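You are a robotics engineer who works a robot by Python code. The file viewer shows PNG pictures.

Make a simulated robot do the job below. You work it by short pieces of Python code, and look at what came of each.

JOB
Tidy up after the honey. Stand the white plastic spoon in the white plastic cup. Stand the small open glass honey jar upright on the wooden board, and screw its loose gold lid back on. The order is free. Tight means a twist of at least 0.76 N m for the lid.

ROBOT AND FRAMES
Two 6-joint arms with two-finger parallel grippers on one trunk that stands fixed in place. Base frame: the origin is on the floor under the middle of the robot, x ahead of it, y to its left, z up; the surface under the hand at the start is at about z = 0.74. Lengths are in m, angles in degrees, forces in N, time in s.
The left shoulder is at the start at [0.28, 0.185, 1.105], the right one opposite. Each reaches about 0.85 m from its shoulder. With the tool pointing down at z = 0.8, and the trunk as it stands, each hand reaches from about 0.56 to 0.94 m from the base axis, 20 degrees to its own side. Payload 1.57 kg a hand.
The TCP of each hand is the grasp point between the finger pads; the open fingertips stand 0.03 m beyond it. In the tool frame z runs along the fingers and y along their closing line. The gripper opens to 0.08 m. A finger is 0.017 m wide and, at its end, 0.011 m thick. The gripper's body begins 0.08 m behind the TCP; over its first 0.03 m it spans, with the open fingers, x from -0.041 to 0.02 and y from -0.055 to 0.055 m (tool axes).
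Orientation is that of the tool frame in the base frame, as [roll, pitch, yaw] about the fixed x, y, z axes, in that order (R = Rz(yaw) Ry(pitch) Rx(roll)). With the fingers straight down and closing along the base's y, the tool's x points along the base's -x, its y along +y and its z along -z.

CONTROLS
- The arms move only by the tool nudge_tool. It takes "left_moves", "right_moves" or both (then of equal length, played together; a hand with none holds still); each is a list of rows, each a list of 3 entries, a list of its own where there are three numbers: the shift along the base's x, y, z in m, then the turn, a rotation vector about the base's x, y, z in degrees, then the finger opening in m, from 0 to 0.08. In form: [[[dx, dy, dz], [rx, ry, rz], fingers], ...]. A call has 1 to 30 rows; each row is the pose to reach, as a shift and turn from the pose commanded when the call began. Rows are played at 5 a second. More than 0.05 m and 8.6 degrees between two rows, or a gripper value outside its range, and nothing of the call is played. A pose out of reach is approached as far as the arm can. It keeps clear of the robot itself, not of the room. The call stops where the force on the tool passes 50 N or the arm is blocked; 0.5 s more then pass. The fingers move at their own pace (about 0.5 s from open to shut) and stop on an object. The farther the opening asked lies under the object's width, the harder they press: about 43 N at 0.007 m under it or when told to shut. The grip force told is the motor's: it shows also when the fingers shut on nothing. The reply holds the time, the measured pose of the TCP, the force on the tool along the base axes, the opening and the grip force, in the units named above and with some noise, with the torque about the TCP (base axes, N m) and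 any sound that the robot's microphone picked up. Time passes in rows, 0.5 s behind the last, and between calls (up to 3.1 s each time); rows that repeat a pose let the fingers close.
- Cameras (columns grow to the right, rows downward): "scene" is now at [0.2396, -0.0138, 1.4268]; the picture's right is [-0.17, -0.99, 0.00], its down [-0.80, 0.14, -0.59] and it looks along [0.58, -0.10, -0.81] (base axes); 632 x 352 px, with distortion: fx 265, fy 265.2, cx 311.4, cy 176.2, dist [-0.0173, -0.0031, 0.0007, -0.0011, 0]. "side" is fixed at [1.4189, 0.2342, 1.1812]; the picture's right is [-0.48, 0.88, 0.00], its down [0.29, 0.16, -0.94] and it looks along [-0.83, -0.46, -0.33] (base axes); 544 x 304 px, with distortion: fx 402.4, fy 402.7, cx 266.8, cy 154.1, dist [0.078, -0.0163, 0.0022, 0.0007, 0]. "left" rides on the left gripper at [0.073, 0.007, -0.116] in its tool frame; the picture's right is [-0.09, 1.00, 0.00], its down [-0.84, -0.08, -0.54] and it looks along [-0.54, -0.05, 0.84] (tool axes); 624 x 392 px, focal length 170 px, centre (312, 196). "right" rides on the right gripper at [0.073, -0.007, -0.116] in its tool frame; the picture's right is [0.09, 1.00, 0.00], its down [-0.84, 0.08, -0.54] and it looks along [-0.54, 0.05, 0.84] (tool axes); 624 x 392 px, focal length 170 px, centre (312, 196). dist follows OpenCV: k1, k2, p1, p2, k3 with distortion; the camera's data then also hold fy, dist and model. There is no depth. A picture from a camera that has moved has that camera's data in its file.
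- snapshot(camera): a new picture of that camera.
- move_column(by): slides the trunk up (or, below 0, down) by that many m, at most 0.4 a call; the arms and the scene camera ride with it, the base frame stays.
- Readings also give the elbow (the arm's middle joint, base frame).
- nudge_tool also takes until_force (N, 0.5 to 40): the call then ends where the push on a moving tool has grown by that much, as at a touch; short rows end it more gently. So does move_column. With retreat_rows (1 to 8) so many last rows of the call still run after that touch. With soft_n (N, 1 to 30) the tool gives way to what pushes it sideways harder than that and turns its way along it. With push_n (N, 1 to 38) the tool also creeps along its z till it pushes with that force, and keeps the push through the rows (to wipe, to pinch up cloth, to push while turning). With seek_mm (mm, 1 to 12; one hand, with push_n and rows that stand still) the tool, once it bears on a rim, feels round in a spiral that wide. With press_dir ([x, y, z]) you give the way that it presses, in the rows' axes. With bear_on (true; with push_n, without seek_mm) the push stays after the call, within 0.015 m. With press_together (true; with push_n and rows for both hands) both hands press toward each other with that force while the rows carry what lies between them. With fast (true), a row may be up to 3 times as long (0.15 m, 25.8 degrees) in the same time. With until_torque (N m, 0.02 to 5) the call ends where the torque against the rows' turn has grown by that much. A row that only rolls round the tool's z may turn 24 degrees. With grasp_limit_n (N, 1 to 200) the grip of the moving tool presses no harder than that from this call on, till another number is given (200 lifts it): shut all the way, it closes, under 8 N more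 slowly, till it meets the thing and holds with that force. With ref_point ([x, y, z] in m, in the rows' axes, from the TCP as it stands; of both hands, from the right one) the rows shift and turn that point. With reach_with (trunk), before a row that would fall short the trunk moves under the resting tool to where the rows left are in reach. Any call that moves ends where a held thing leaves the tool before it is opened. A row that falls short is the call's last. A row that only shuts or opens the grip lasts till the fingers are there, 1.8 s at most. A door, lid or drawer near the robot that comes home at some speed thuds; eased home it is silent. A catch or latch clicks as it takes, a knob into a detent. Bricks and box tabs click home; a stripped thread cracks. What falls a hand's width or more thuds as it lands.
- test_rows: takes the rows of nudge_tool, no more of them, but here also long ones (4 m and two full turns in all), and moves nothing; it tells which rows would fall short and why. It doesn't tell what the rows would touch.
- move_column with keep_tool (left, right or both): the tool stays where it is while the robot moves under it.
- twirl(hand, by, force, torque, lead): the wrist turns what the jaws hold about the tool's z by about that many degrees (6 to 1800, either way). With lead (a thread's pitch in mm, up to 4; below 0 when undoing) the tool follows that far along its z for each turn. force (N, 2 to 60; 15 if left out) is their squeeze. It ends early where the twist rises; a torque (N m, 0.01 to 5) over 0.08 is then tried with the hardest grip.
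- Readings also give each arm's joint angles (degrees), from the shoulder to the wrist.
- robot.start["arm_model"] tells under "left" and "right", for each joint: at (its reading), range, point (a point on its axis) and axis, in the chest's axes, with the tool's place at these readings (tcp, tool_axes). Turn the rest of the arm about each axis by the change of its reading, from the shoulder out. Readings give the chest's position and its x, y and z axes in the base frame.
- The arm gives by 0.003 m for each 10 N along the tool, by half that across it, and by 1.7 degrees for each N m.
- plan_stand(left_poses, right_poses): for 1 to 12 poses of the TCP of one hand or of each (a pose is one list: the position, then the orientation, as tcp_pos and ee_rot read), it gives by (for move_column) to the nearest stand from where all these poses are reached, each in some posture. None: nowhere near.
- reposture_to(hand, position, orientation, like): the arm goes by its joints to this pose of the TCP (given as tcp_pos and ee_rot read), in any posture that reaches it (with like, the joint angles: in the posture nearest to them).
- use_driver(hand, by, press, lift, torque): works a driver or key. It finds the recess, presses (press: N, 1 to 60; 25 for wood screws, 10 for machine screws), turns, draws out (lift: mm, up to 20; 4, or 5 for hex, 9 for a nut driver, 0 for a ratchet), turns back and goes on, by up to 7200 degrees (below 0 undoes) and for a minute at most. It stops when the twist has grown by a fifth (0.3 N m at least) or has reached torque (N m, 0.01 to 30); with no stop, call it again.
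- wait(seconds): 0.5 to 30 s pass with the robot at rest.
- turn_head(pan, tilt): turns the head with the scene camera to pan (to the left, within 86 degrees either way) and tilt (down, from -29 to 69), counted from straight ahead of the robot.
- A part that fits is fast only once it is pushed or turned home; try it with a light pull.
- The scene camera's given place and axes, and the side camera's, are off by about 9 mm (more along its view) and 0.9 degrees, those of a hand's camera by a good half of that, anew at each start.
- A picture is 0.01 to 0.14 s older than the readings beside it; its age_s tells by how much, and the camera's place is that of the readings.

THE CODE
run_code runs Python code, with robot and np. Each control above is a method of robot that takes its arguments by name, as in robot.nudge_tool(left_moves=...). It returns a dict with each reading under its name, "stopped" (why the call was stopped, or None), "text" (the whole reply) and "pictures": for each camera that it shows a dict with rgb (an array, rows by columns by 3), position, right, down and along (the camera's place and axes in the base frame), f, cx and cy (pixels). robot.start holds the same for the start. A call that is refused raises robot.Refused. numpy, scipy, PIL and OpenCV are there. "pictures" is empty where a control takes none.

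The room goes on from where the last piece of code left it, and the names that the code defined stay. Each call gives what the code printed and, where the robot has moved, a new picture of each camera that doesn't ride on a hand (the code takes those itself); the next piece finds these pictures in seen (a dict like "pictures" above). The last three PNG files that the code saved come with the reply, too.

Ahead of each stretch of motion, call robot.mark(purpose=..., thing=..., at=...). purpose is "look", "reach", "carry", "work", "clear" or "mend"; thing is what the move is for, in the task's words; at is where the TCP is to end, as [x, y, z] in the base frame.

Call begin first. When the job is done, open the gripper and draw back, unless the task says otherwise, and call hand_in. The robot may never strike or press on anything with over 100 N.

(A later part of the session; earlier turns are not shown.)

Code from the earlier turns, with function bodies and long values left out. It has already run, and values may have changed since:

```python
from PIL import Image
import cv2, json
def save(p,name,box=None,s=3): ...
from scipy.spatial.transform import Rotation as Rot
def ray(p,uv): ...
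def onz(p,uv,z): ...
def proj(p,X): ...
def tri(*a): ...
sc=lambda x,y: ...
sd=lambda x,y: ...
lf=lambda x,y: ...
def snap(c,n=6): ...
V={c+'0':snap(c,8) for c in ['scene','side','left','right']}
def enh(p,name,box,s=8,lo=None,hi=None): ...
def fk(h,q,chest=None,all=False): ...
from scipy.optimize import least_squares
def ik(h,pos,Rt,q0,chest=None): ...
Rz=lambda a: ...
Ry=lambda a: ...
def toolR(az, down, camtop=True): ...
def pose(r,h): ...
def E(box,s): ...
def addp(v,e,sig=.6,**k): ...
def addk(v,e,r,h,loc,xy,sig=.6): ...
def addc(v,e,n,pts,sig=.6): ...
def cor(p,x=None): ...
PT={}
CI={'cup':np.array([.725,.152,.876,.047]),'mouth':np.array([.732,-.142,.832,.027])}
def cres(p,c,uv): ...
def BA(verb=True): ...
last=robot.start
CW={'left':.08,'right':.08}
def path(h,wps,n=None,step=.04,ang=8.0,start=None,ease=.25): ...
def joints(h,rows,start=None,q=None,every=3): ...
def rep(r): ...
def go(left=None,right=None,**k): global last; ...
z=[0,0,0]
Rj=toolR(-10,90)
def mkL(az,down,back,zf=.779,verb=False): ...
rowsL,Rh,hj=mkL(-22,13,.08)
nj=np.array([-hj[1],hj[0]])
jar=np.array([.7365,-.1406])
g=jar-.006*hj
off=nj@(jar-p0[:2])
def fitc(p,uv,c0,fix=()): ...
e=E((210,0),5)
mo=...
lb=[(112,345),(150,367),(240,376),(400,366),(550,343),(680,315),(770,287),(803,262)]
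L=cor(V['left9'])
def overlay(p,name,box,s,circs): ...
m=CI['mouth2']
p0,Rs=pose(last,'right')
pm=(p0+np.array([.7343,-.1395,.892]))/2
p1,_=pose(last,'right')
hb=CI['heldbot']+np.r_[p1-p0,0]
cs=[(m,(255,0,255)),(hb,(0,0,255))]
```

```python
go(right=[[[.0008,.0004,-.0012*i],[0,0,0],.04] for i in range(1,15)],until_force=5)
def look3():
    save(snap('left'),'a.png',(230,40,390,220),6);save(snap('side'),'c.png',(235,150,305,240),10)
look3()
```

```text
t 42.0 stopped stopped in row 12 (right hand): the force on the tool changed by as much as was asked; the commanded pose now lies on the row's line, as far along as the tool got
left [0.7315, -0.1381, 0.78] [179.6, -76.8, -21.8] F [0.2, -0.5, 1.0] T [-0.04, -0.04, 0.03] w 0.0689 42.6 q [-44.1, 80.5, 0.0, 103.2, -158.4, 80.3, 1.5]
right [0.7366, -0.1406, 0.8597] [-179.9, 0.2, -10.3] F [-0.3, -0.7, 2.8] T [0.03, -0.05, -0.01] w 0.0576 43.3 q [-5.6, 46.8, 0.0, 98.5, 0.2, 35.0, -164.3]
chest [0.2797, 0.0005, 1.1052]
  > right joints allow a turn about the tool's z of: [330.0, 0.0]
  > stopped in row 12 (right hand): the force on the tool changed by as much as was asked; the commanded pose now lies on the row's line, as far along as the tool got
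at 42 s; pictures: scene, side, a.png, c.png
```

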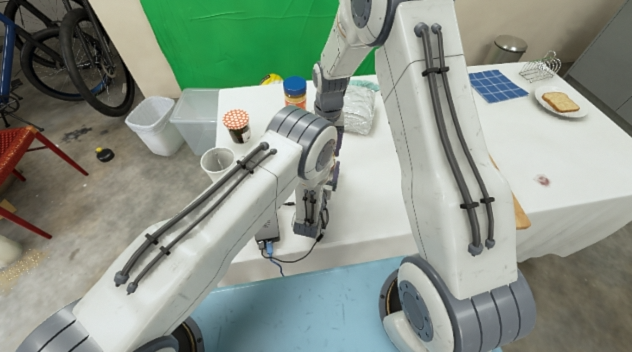

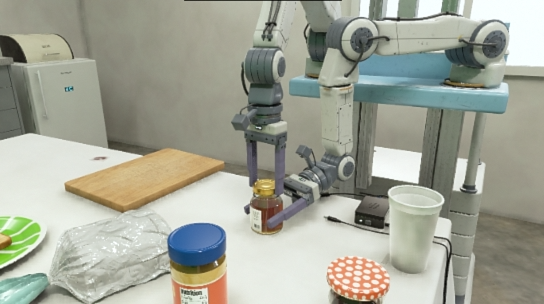

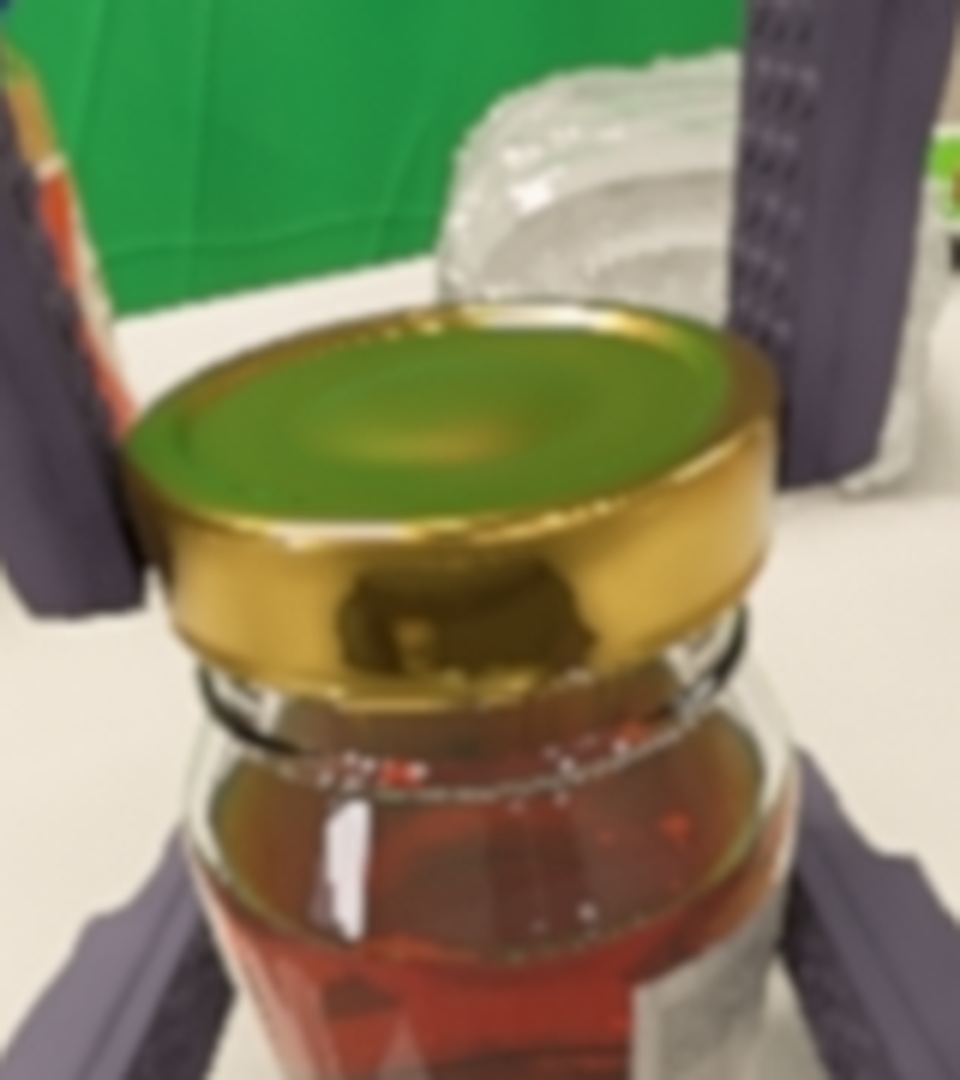

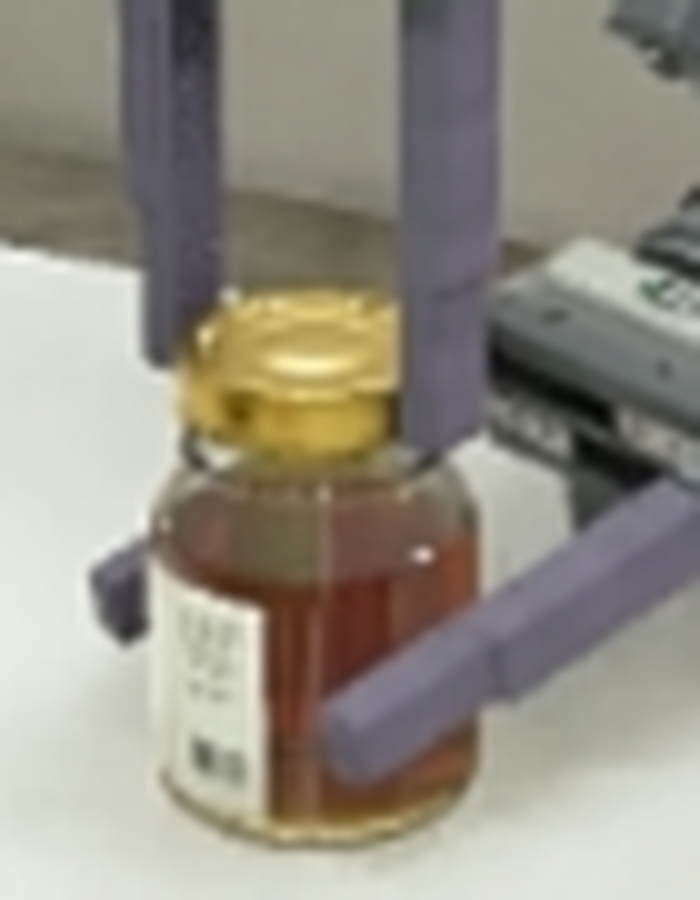

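```python
robot.mark(purpose='work',thing='gold lid',at=[.7365,-.1406,.856])
A=np.cumsum([4,9]+[13]*15+[10,8]+[6]*11);print(A)
go(right=[[[0,0,0],[0,0,-float(a)],.04] for a in A],push_n=6,until_torque=.3)
look3()
```

```text
[  4  13  26  39  52  65  78  91 104 117 130 143 156 169 182 195 208 218 226 232 238 244 250 256 262 268 274 280 286 292]
t 47.5 stopped stopped in row 25 (right hand): the torque grew by the amount asked; the commanded pose is now the measured one
left [0.7323, -0.1399, 0.7805] [179.8, -76.7, -21.4] F [-0.5, -1.7, -0.4] T [-0.06, -0.01, 0.62] w 0.0689 42.7 q [-44.4, 80.4, 0.0, 102.8, -157.4, 79.8, 1.3]
right [0.7353, -0.1387, 0.8577] [-180.0, -0.2, 100.0] F [-0.5, 0.9, -0.2] T [-0.01, -0.05, -0.61] w 0.0576 43.2 q [-5.7, 47.0, 0.0, 98.8, 0.3, 34.3, 85.4]
chest [0.2798, 0.0004, 1.1051]
  > right joints allow a turn about the tool's z of: [90.0, -250.0]
  > stopped in row 25 (right hand): the torque grew by the amount asked; the commanded pose is now the measured one
at 47 s; pictures: scene, side, a.png, c.png
```

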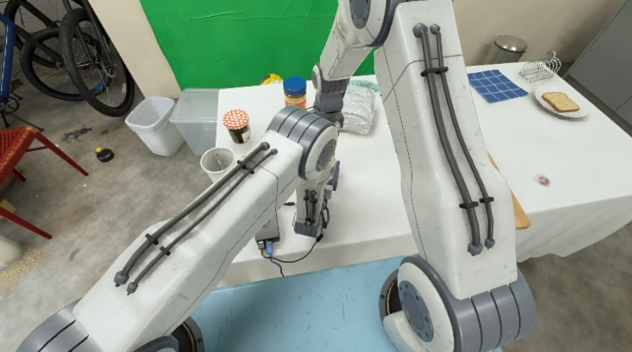

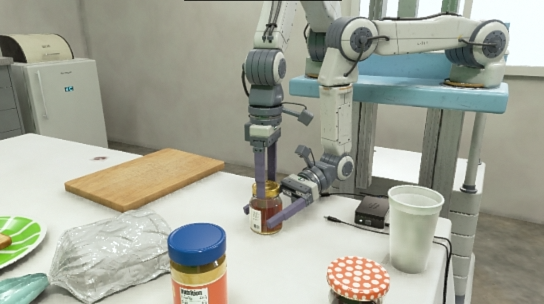

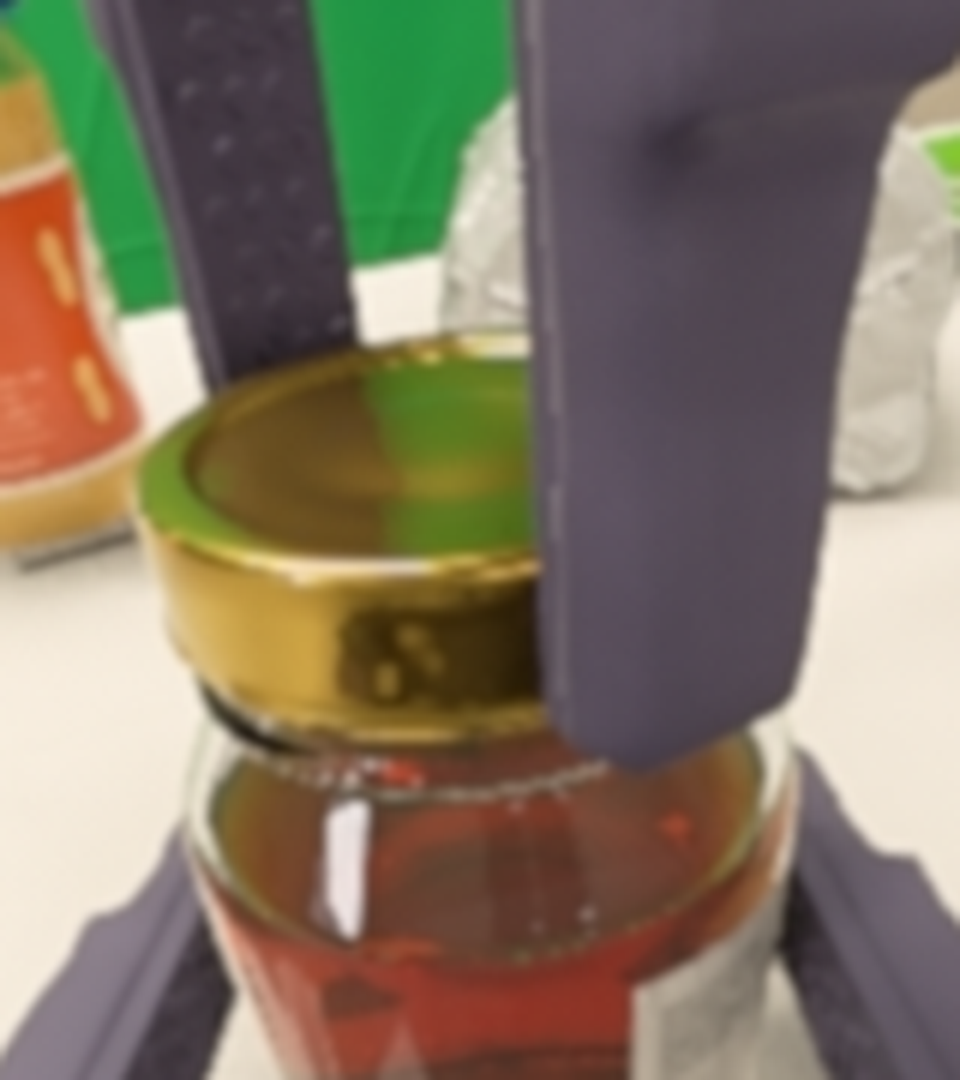

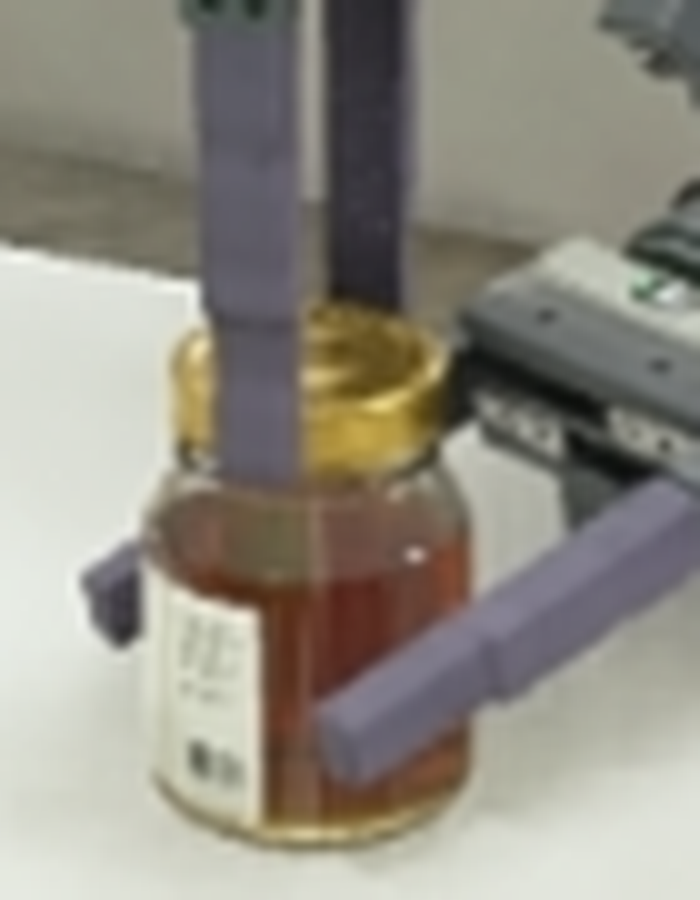

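```python
go(right=[[[0,0,0],[0,0,-float(a)],.04] for a in (1.2,2.4,3.6,4.8,6,6,6)])
```

```text
t 49.2 stopped None
left [0.7326, -0.1394, 0.7804] [179.1, -76.9, -22.9] F [1.8, 2.0, 1.2] T [-0.14, -0.09, -0.6] w 0.0689 42.5 q [-42.9, 80.5, 0.0, 103.4, -161.2, 80.6, 1.5]
right [0.736, -0.1375, 0.8574] [180.0, 0.0, 96.3] F [-1.1, -1.8, 1.6] T [-0.11, -0.03, 0.67] w 0.0576 43.1 q [-5.9, 47.0, 0.0, 98.8, -0.1, 34.1, 89.7]
chest [0.2798, 0.0004, 1.1052]
  > right joints allow a turn about the tool's z of: [80.0, -260.0]
at 49 s; pictures: scene, side
```

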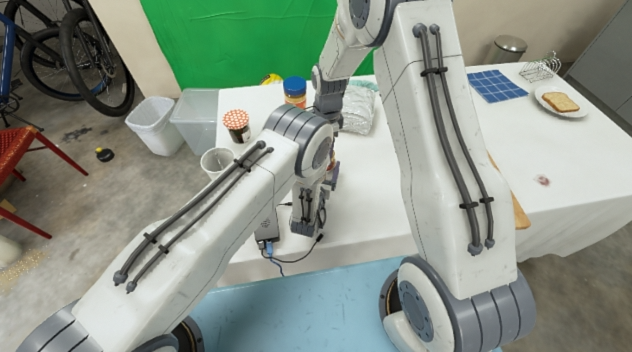

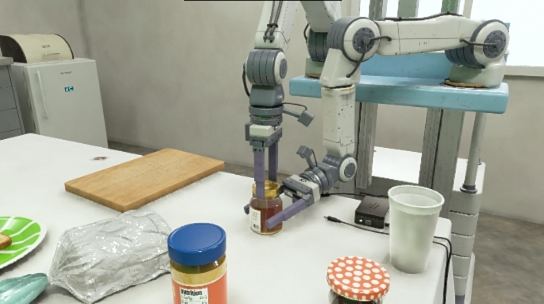

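```python
pa=snap('left');pb=snap('right')
go(right=[[[0,0,0],[0,0,-float(a)],.04] for a in (1,2,3,3,3)])
look3()
```

```text
t 50.3 stopped None
left [0.7326, -0.1394, 0.7805] [179.5, -76.8, -23.4] F [1.9, 1.9, 0.1] T [-0.09, -0.05, -0.74] w 0.0689 42.1 q [-42.8, 80.5, 0.0, 103.5, -161.5, 80.6, 1.4]
right [0.7363, -0.1377, 0.8574] [-179.9, -0.1, 93.4] F [-1.1, -0.5, 0.2] T [0.02, -0.06, 0.8] w 0.0576 43.0 q [-5.8, 47.0, 0.0, 98.7, 0.1, 34.3, 92.4]
chest [0.2798, 0.0005, 1.1052]
  > right joints allow a turn about the tool's z of: [80.0, -260.0]
at 50 s; pictures: scene, side, a.png, c.png
```

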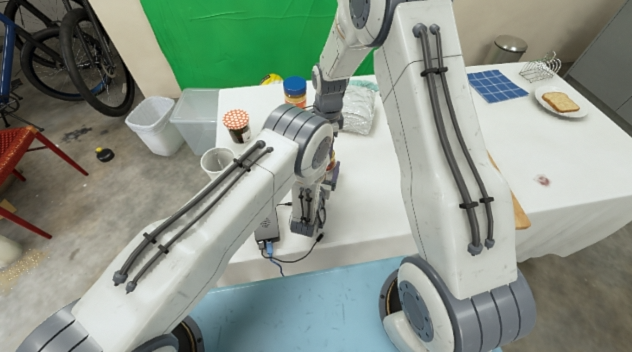

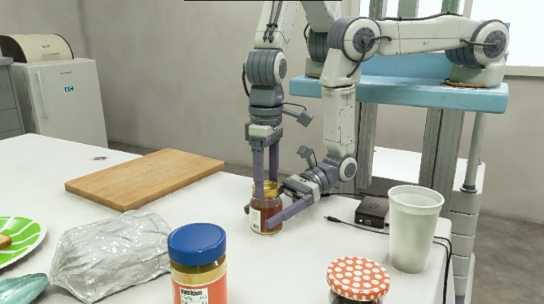

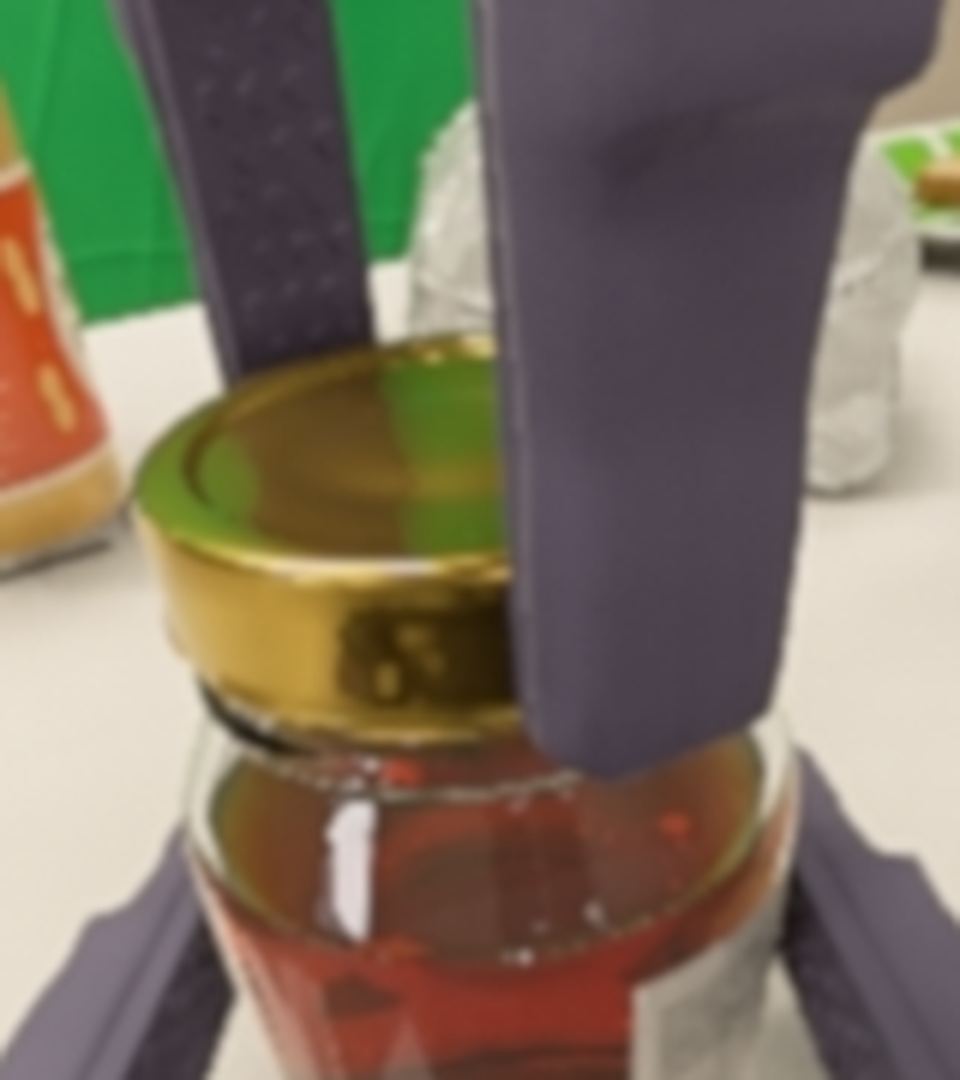

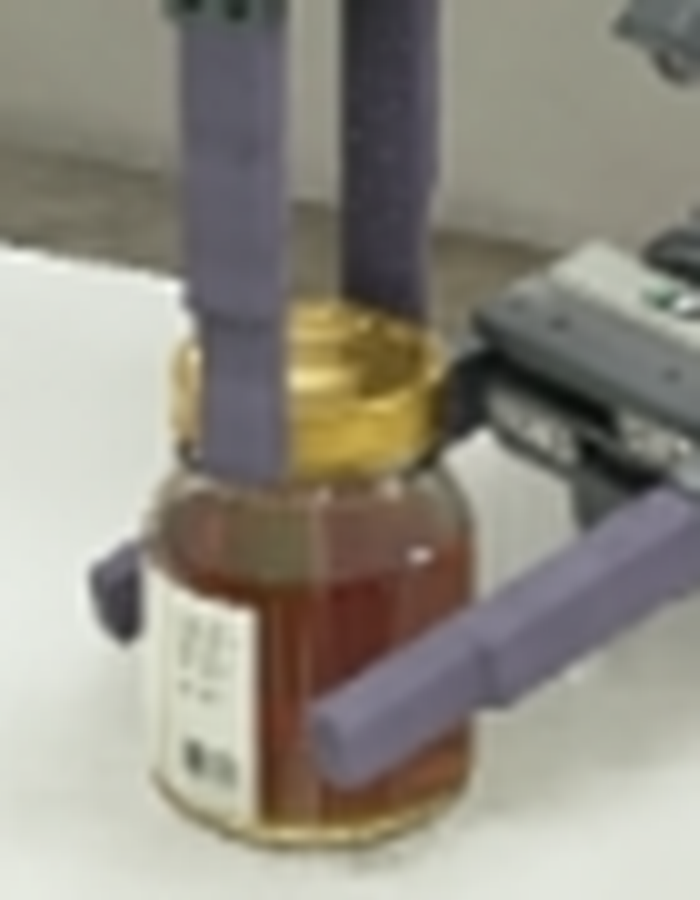

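```python
go(right=[[[0,0,0],[0,0,-float(a)],.04] for a in (1.3,2.7,4,4,4)])
look3()
```

```text
t 51.7 stopped None
left [0.7323, -0.1399, 0.7806] [179.4, -76.7, -23.9] F [2.4, 1.8, -0.1] T [-0.04, -0.01, -0.98] w 0.0689 42.6 q [-42.7, 80.4, 0.0, 103.6, -162.0, 80.5, 1.4]
right [0.735, -0.1386, 0.8577] [-179.7, -0.2, 88.7] F [0.3, -1.3, 0.2] T [-0.02, -0.18, 1.07] w 0.0576 42.9 q [-5.7, 47.2, 0.0, 98.4, 0.3, 34.7, 96.7]
chest [0.2798, 0.0005, 1.1052]
  > right joints allow a turn about the tool's z of: [70.0, -270.0]
at 52 s; pictures: scene, side, a.png, c.png
```

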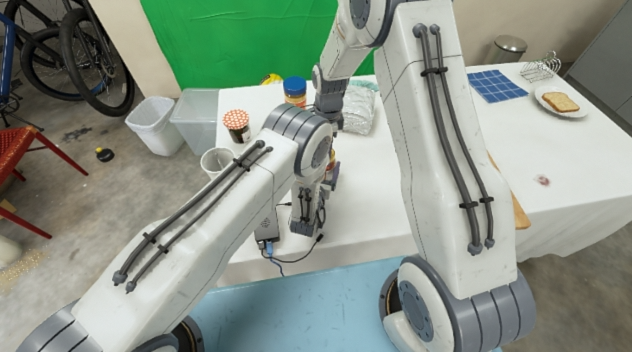

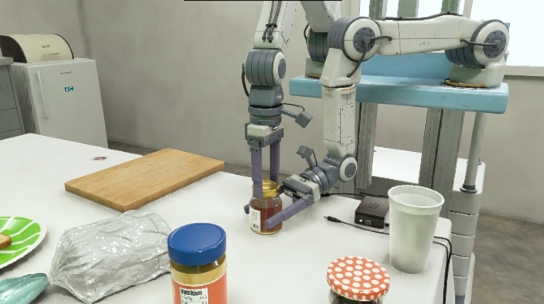

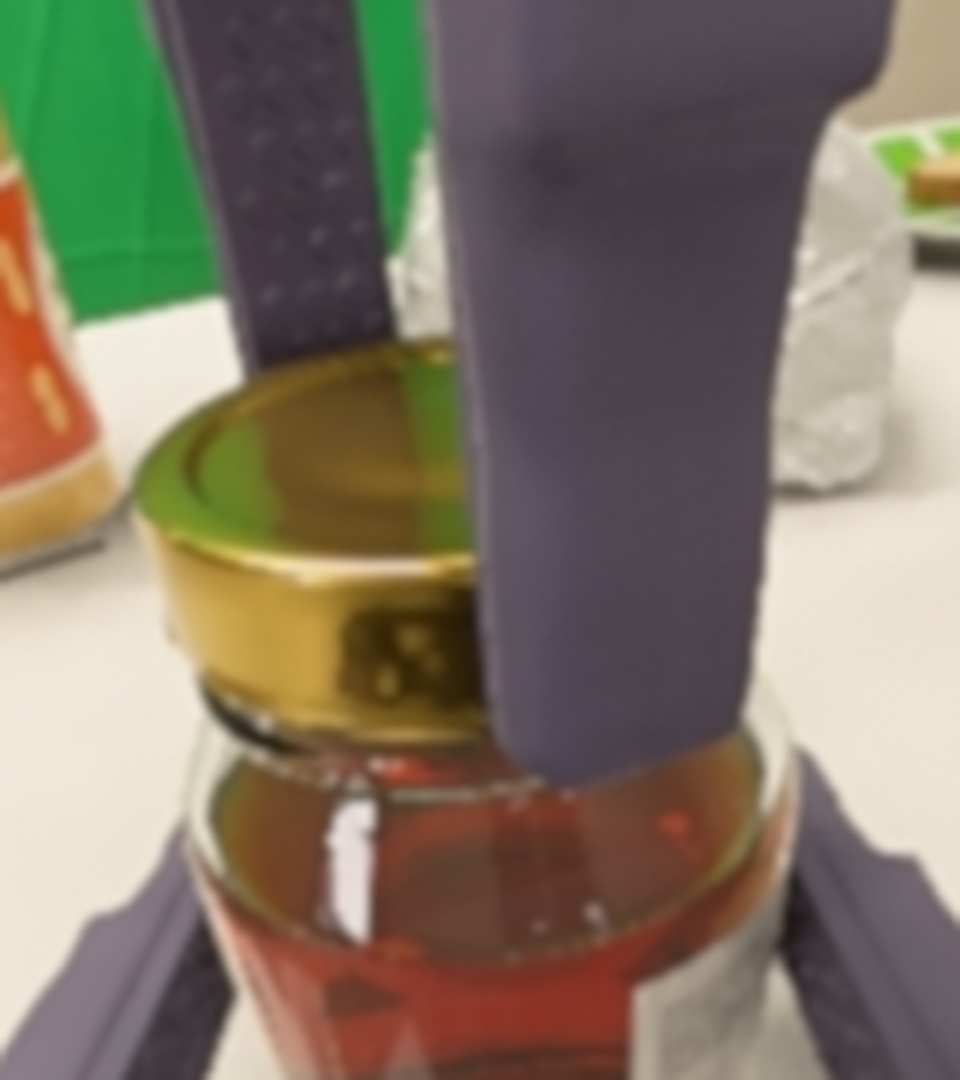

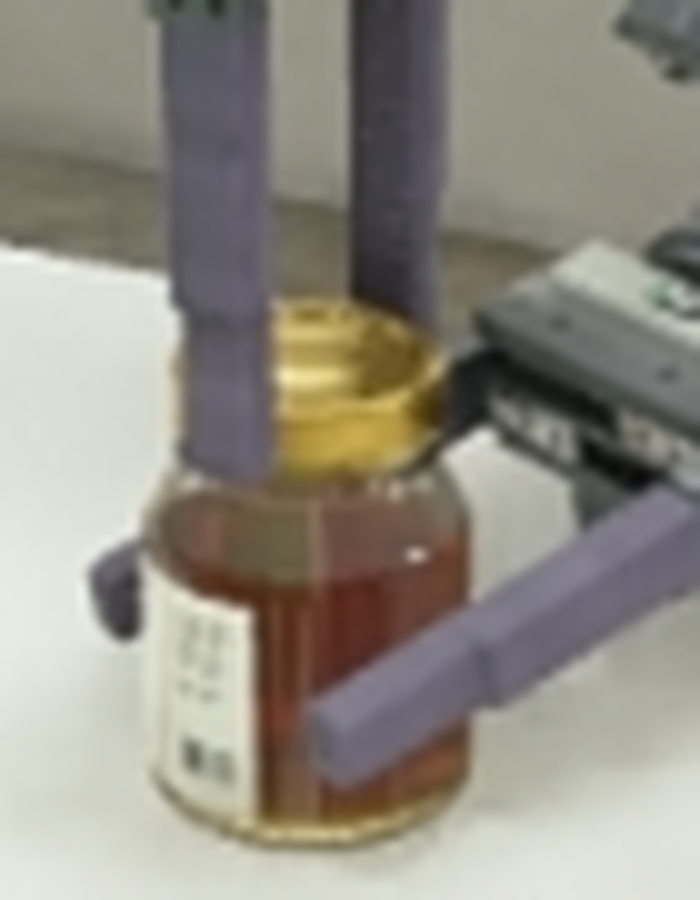

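```python
p0,Rs=pose(last,'left');b=jar-.075*hj;a=jar-.088*hj+.06*nj
rows=[[z,z,.08]]*2
CW['left']=.08
rows+=path('left',[(.5,[b[0],b[1],.798],Rh,None),(1,[a[0],a[1],.86],toolR(-12,13),None)],step=.018,start=(p0,Rh))
tr=robot.test_rows(left_moves=rows)['text'];print(len(rows),tr)
if tr.startswith('every'):
    robot.mark(purpose='clear',thing='honey jar',at=[a[0],a[1],.86])
    go(left=rows)
    save(snap('side'),'a.png',(210,90,380,250),5)
tb=np.array([.675,-.555]);Rb=toolR(89,90)
rowsR=path('right',[(.13,[.734,-.150,.90],Rb,None),(.5,[.712,-.35,.918],None,None),(.9,[.678,-.545,.905],None,None),(1,[tb[0],tb[1],.886],None,None)],step=.03)
print(len(rowsR),robot.test_rows(right_moves=rowsR)['text']);joints('right',rowsR);print({k:PT[k] for k in('bA','bB','bC','bD')})
```

```text
16 every row is in reach
t 55.6 stopped None
left [0.6775, -0.0529, 0.8596] [179.2, -76.7, -11.8] F [0.0, -0.1, -0.9] T [-0.01, 0.01, 0.02] w 0.08 0.0 q [-45.7, 67.2, 0.0, 130.2, -148.1, 91.5, 9.6]
right [0.7354, -0.1402, 0.8565] [-179.6, -0.1, 88.6] F [-2.1, 0.0, -0.2] T [-0.04, -0.02, 0.0] w 0.0576 43.3 q [-5.7, 47.0, 0.0, 98.7, 0.2, 34.5, 97.0]
chest [0.2797, 0.0004, 1.1052]
  > left joints allow a turn about the tool's z of: [180.0, -160.0]
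28 every row is in reach
0 [ 0.735 -0.14   0.861] [-5. 47.  0. 98.  0. 35. 97.] 0.0
3 [ 0.735 -0.145  0.889] [-5. 43.  0. 99.  0. 38. 96.] 0.0
6 [ 0.732 -0.17   0.906] [ -2.  40.   0. 100.   0.  40.  93.] 0.0
9 [ 0.724 -0.242  0.914] [  7.  39.   0. 101.   0.  40.  84.] 0.0
12 [ 0.715 -0.326  0.918] [18. 40.  0. 98.  0. 42. 73.] 0.0
15 [ 0.705 -0.398  0.917] [27. 42.  0. 94. -0. 44. 64.] 0.0
18 [ 0.692 -0.473  0.914] [35. 46.  0. 85. -0. 48. 56.] 0.0
21 [ 0.681 -0.531  0.909] [41. 51.  0. 77. -0. 52. 50.] 0.0
24 [ 0.676 -0.551  0.898] [43. 54.  0. 73. -0. 53. 48.] 0.0
27 [ 0.675 -0.555  0.886] [43. 55.  0. 73. -0. 52. 48.] 0.0
{'bA': array([ 0.8313, -0.4639,  0.76  ]), 'bB': array([ 0.4748, -0.4204,  0.7587]), 'bC': array([ 0.8045, -0.7059,  0.7602]), 'bD': array([ 0.4512, -0.6667,  0.7595])}
at 56 s; pictures: scene, side, a.png
```

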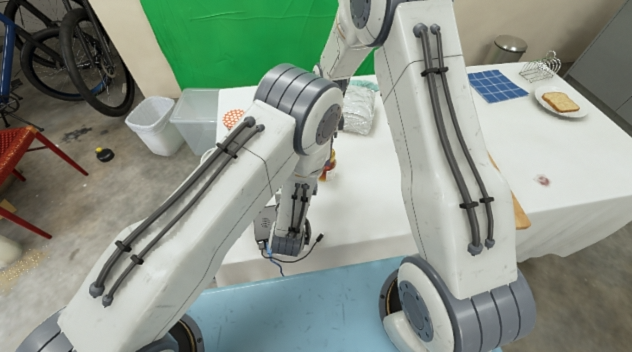

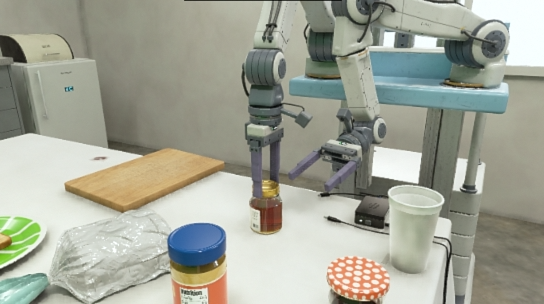

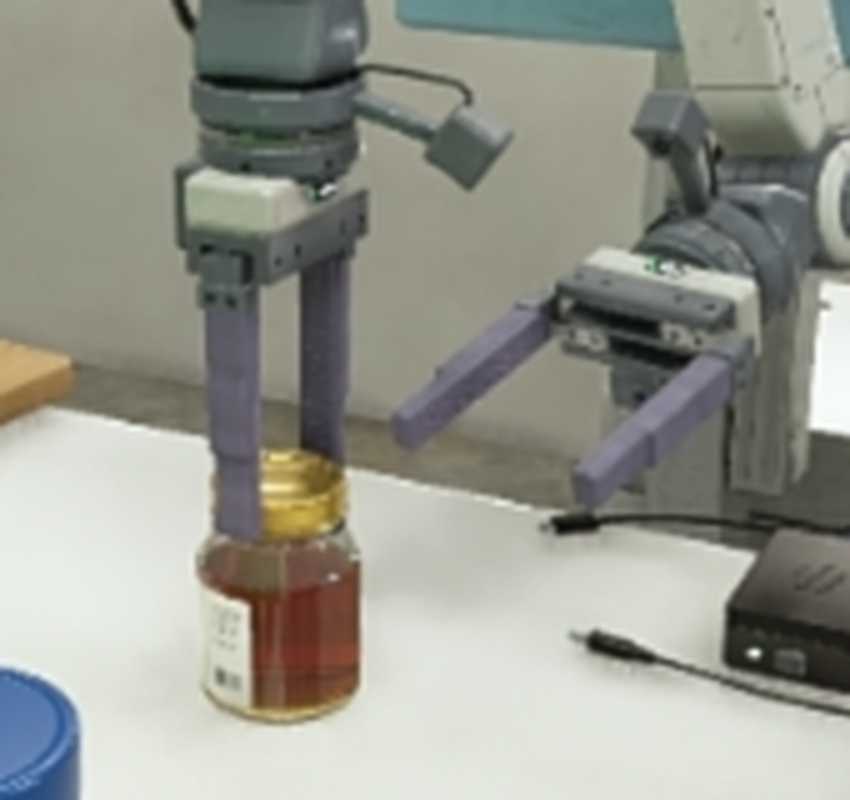

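```python
robot.mark(purpose='carry',thing='honey jar',at=[tb[0],tb[1],.877])
rowsR=path('right',[(.13,[.734,-.150,.90],Rb,None),(.5,[.712,-.35,.918],None,None),(.9,[.678,-.545,.905],None,None),(1,[tb[0],tb[1],.886],None,None)],step=.035)
go(right=rowsR)
save(snap('side'),'a.png',(60,90,240,220),5)
if last['stopped'] is None and last['right_width']>.05:
    go(right=[[[0,0,-.0015*i],z,.04] for i in range(1,12)],until_force=4)
    save(snap('side'),'b.png',(60,90,240,220),5);save(snap('left'),'c.png',None,2)
```

```text
t 60.9 stopped None
left [0.6774, -0.0528, 0.8597] [179.3, -76.7, -11.8] F [0.0, 0.7, 1.1] T [0.03, 0.02, 0.0] w 0.08 0.0 q [-45.7, 67.2, 0.0, 130.3, -148.0, 91.4, 9.6]
right [0.6741, -0.5535, 0.8874] [179.9, -0.2, 89.0] F [0.4, 0.2, -4.4] T [0.0, 0.0, 0.0] w 0.0576 43.0 q [43.2, 54.8, 0.0, 73.7, 0.2, 51.5, 47.7]
chest [0.2799, 0.0003, 1.1052]
  > right joints allow a turn about the tool's z of: [120.0, -220.0]
t 63.1 stopped stopped in row 8 (right hand): the force on the tool changed by as much as was asked; the commanded pose now lies on the row's line, as far along as the tool got
left [0.6774, -0.0528, 0.8596] [179.3, -76.7, -11.9] F [0.2, -0.6, 0.5] T [0.0, 0.01, 0.0] w 0.08 0.0 q [-45.7, 67.2, 0.0, 130.3, -148.0, 91.4, 9.6]
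right [0.6749, -0.5526, 0.881] [179.9, -0.2, 89.0] F [0.3, -1.0, -4.3] T [0.01, 0.0, 0.02] w 0.0576 43.0 q [43.1, 55.7, 0.0, 73.5, 0.2, 50.8, 47.7]
chest [0.2799, 0.0003, 1.1051]
  > right joints allow a turn about the tool's z of: [120.0, -220.0]
  > stopped in row 8 (right hand): the force on the tool changed by as much as was asked; the commanded pose now lies on the row's line, as far along as the tool got
at 63 s; pictures: scene, side, a.png, b.png, c.png
```

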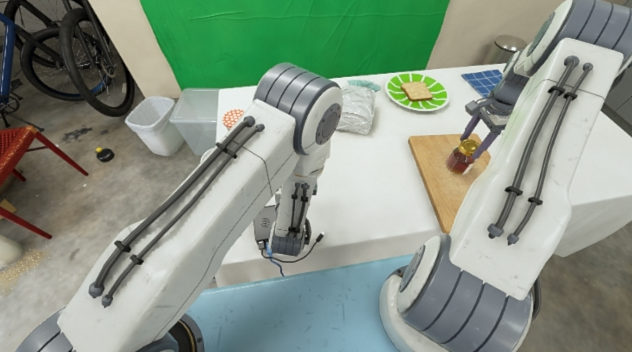

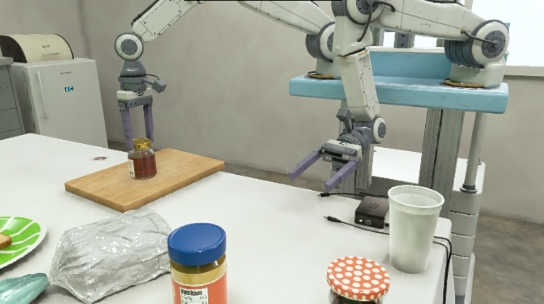

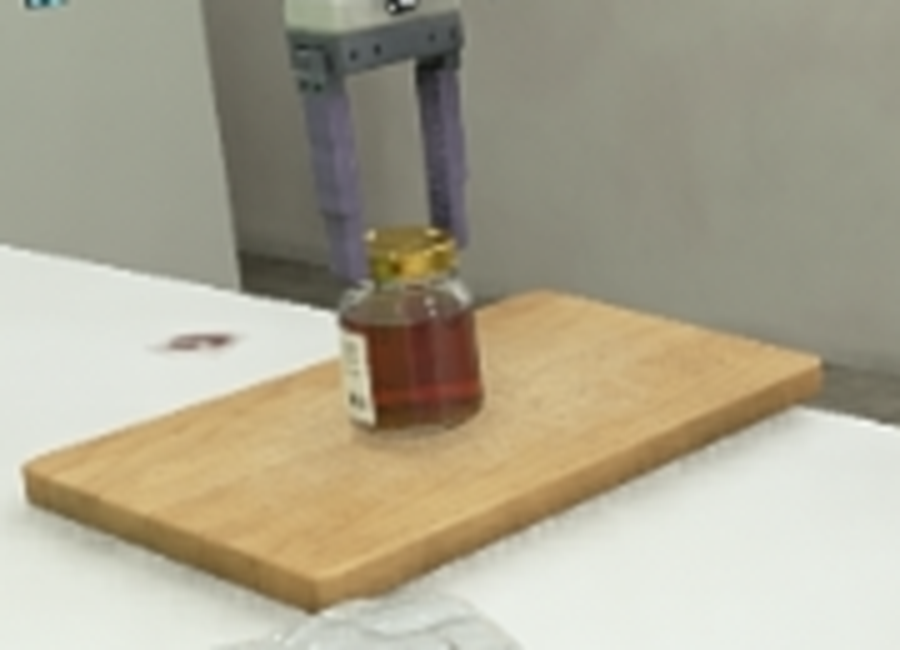

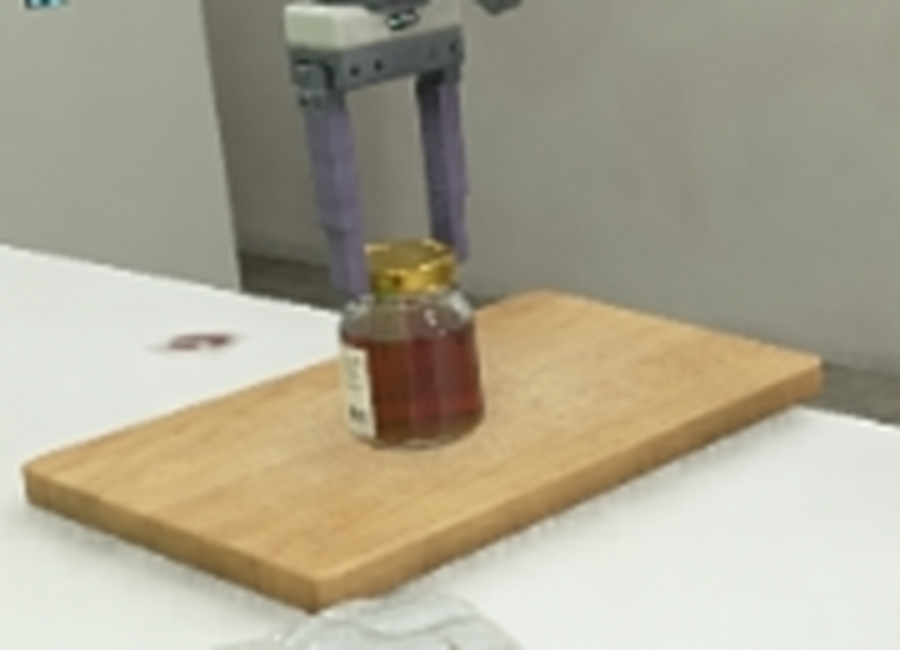

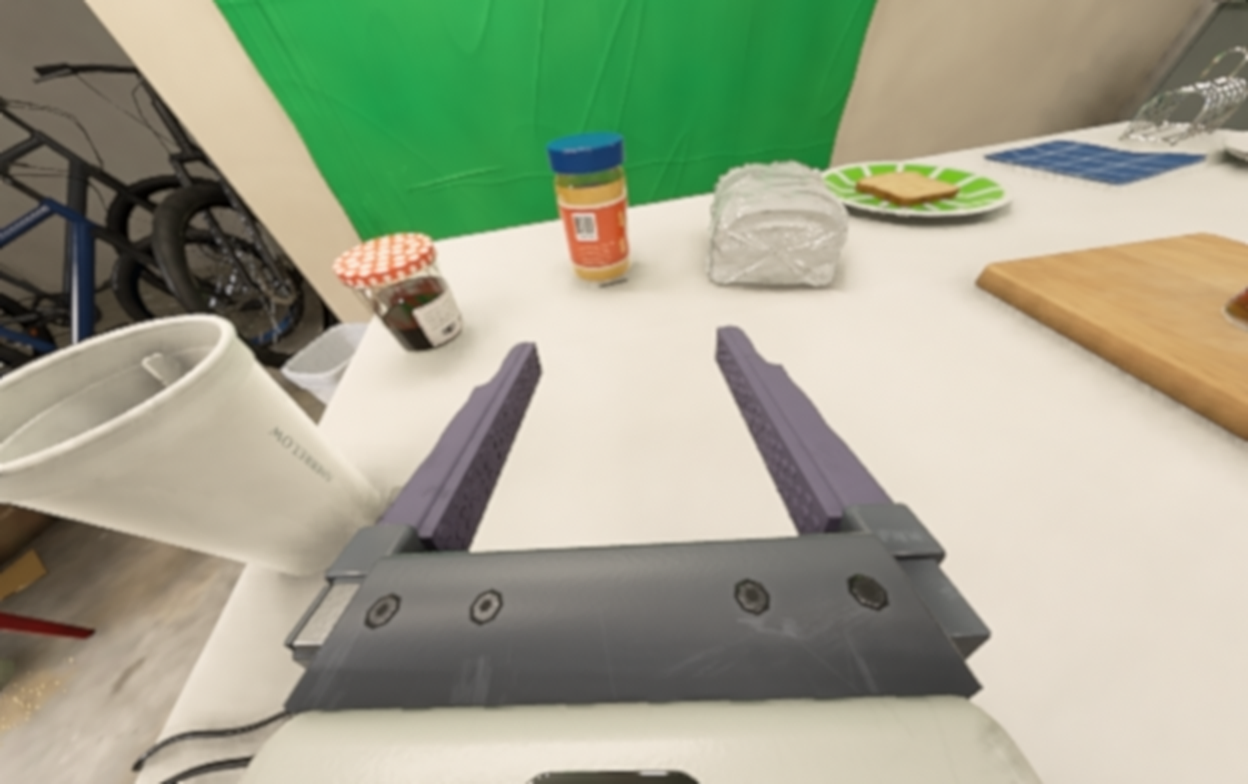

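```python
go(right=[[[0,0,-.001],z,.04],[[0,0,-.002],z,.04]])
if last['right_wrist_force'][2]>-2.5:
    robot.mark(purpose='clear',thing='honey jar',at=[.655,-.53,.99])
    go(right=[[z,z,.066],[z,z,.08],[[0,0,.008],z,.08],[[0,0,.028],z,.08],[[-.004,.005,.055],z,.08],[[-.011,.013,.082],z,.08],[[-.017,.02,.102],z,.08],[[-.02,.023,.11],z,.08]])
    save(snap('side'),'a.png',(60,90,240,220),5);save(snap('right'),'b.png',None,2);save(snap('scene'),'c.png',None,2)
```

```text
t 63.5 stopped None
left [0.6774, -0.0527, 0.8598] [179.2, -76.7, -11.8] F [-0.3, -0.3, -0.5] T [-0.01, 0.01, 0.04] w 0.08 0.1 q [-45.7, 67.2, 0.0, 130.3, -148.0, 91.4, 9.6]
right [0.675, -0.5526, 0.881] [179.9, -0.2, 89.0] F [0.2, 1.3, -2.0] T [0.0, 0.01, 0.0] w 0.0576 43.1 q [43.1, 55.7, 0.0, 73.4, 0.2, 50.8, 47.7]
chest [0.2798, 0.0004, 1.1053]
  > right joints allow a turn about the tool's z of: [120.0, -220.0]
t 66.3 stopped None
left [0.6773, -0.0527, 0.8597] [179.3, -76.7, -11.8] F [-0.7, -0.2, -0.2] T [0.02, 0.02, -0.01] w 0.08 0.0 q [-45.7, 67.2, 0.0, 130.3, -148.0, 91.4, 9.6]
right [0.6547, -0.5309, 0.9854] [179.8, -0.2, 89.0] F [0.8, 0.1, 0.5] T [-0.01, 0.03, -0.03] w 0.0798 0.0 q [42.9, 40.6, 0.0, 80.6, 0.2, 58.7, 48.0]
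chest [0.2798, 0.0004, 1.1052]
  > right joints allow a turn about the tool's z of: [120.0, -220.0]
at 66 s; pictures: scene, side, a.png, b.png, c.png
```

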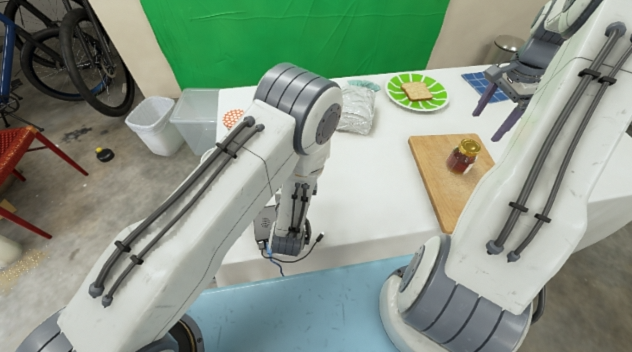

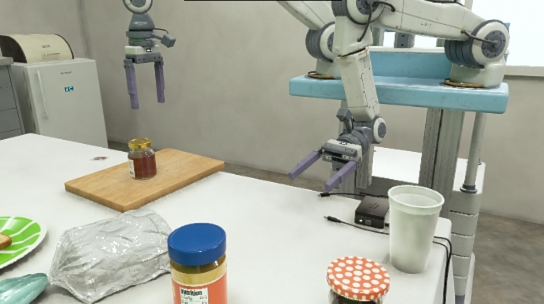

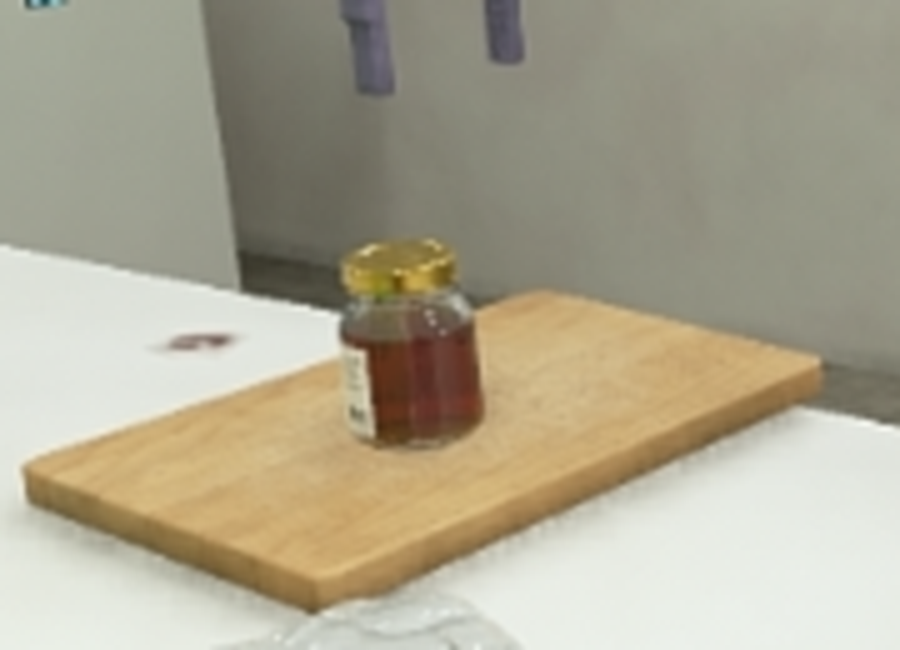

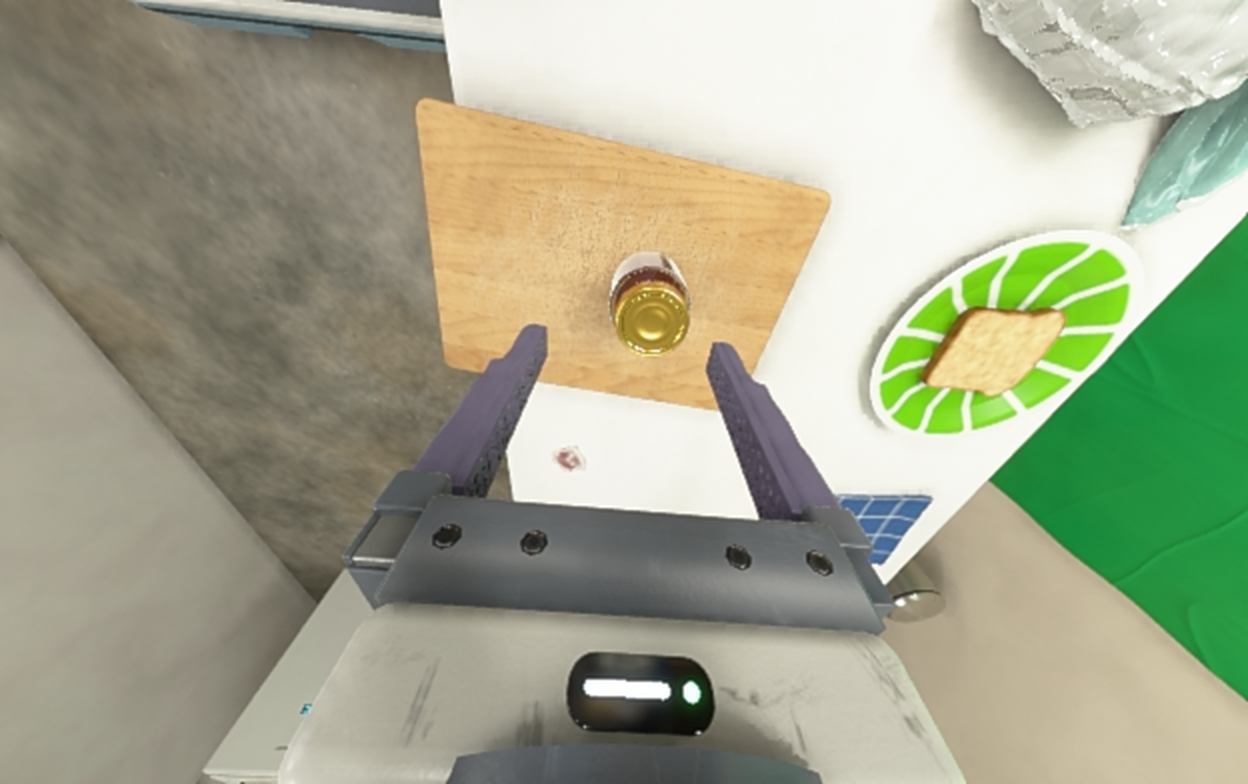

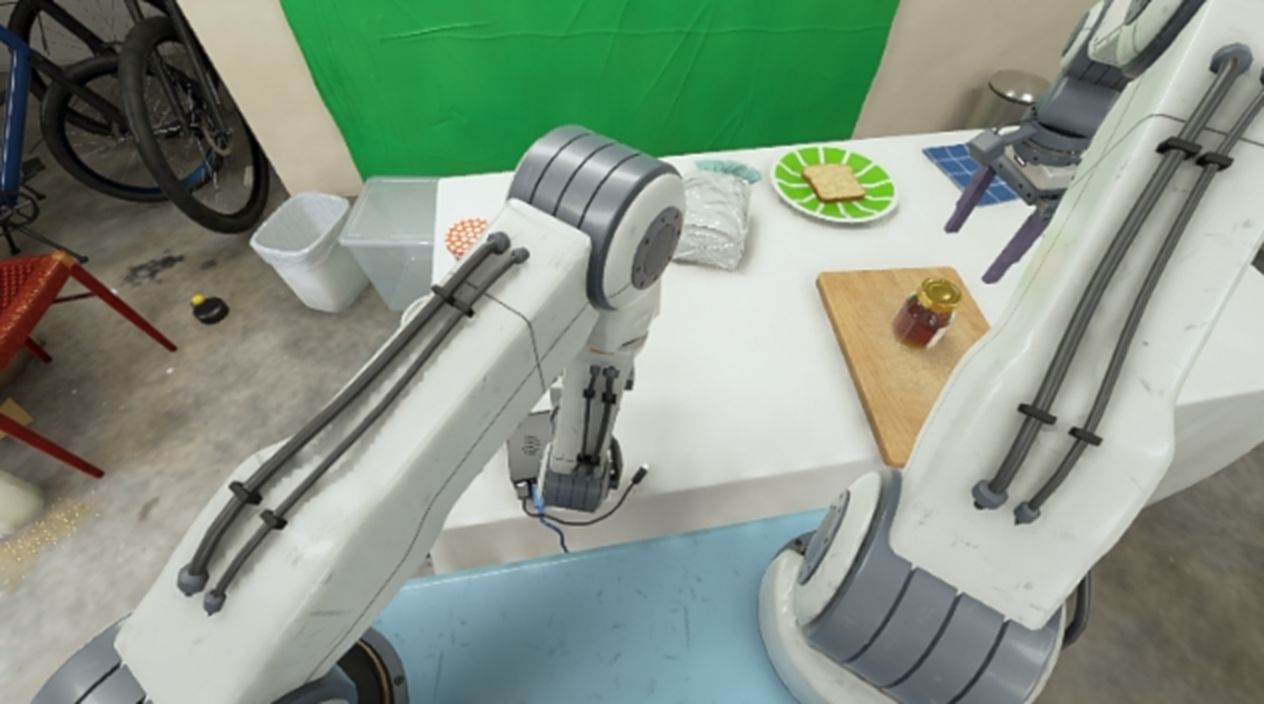

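Request:
hand_in()

```text
Handed in.
```

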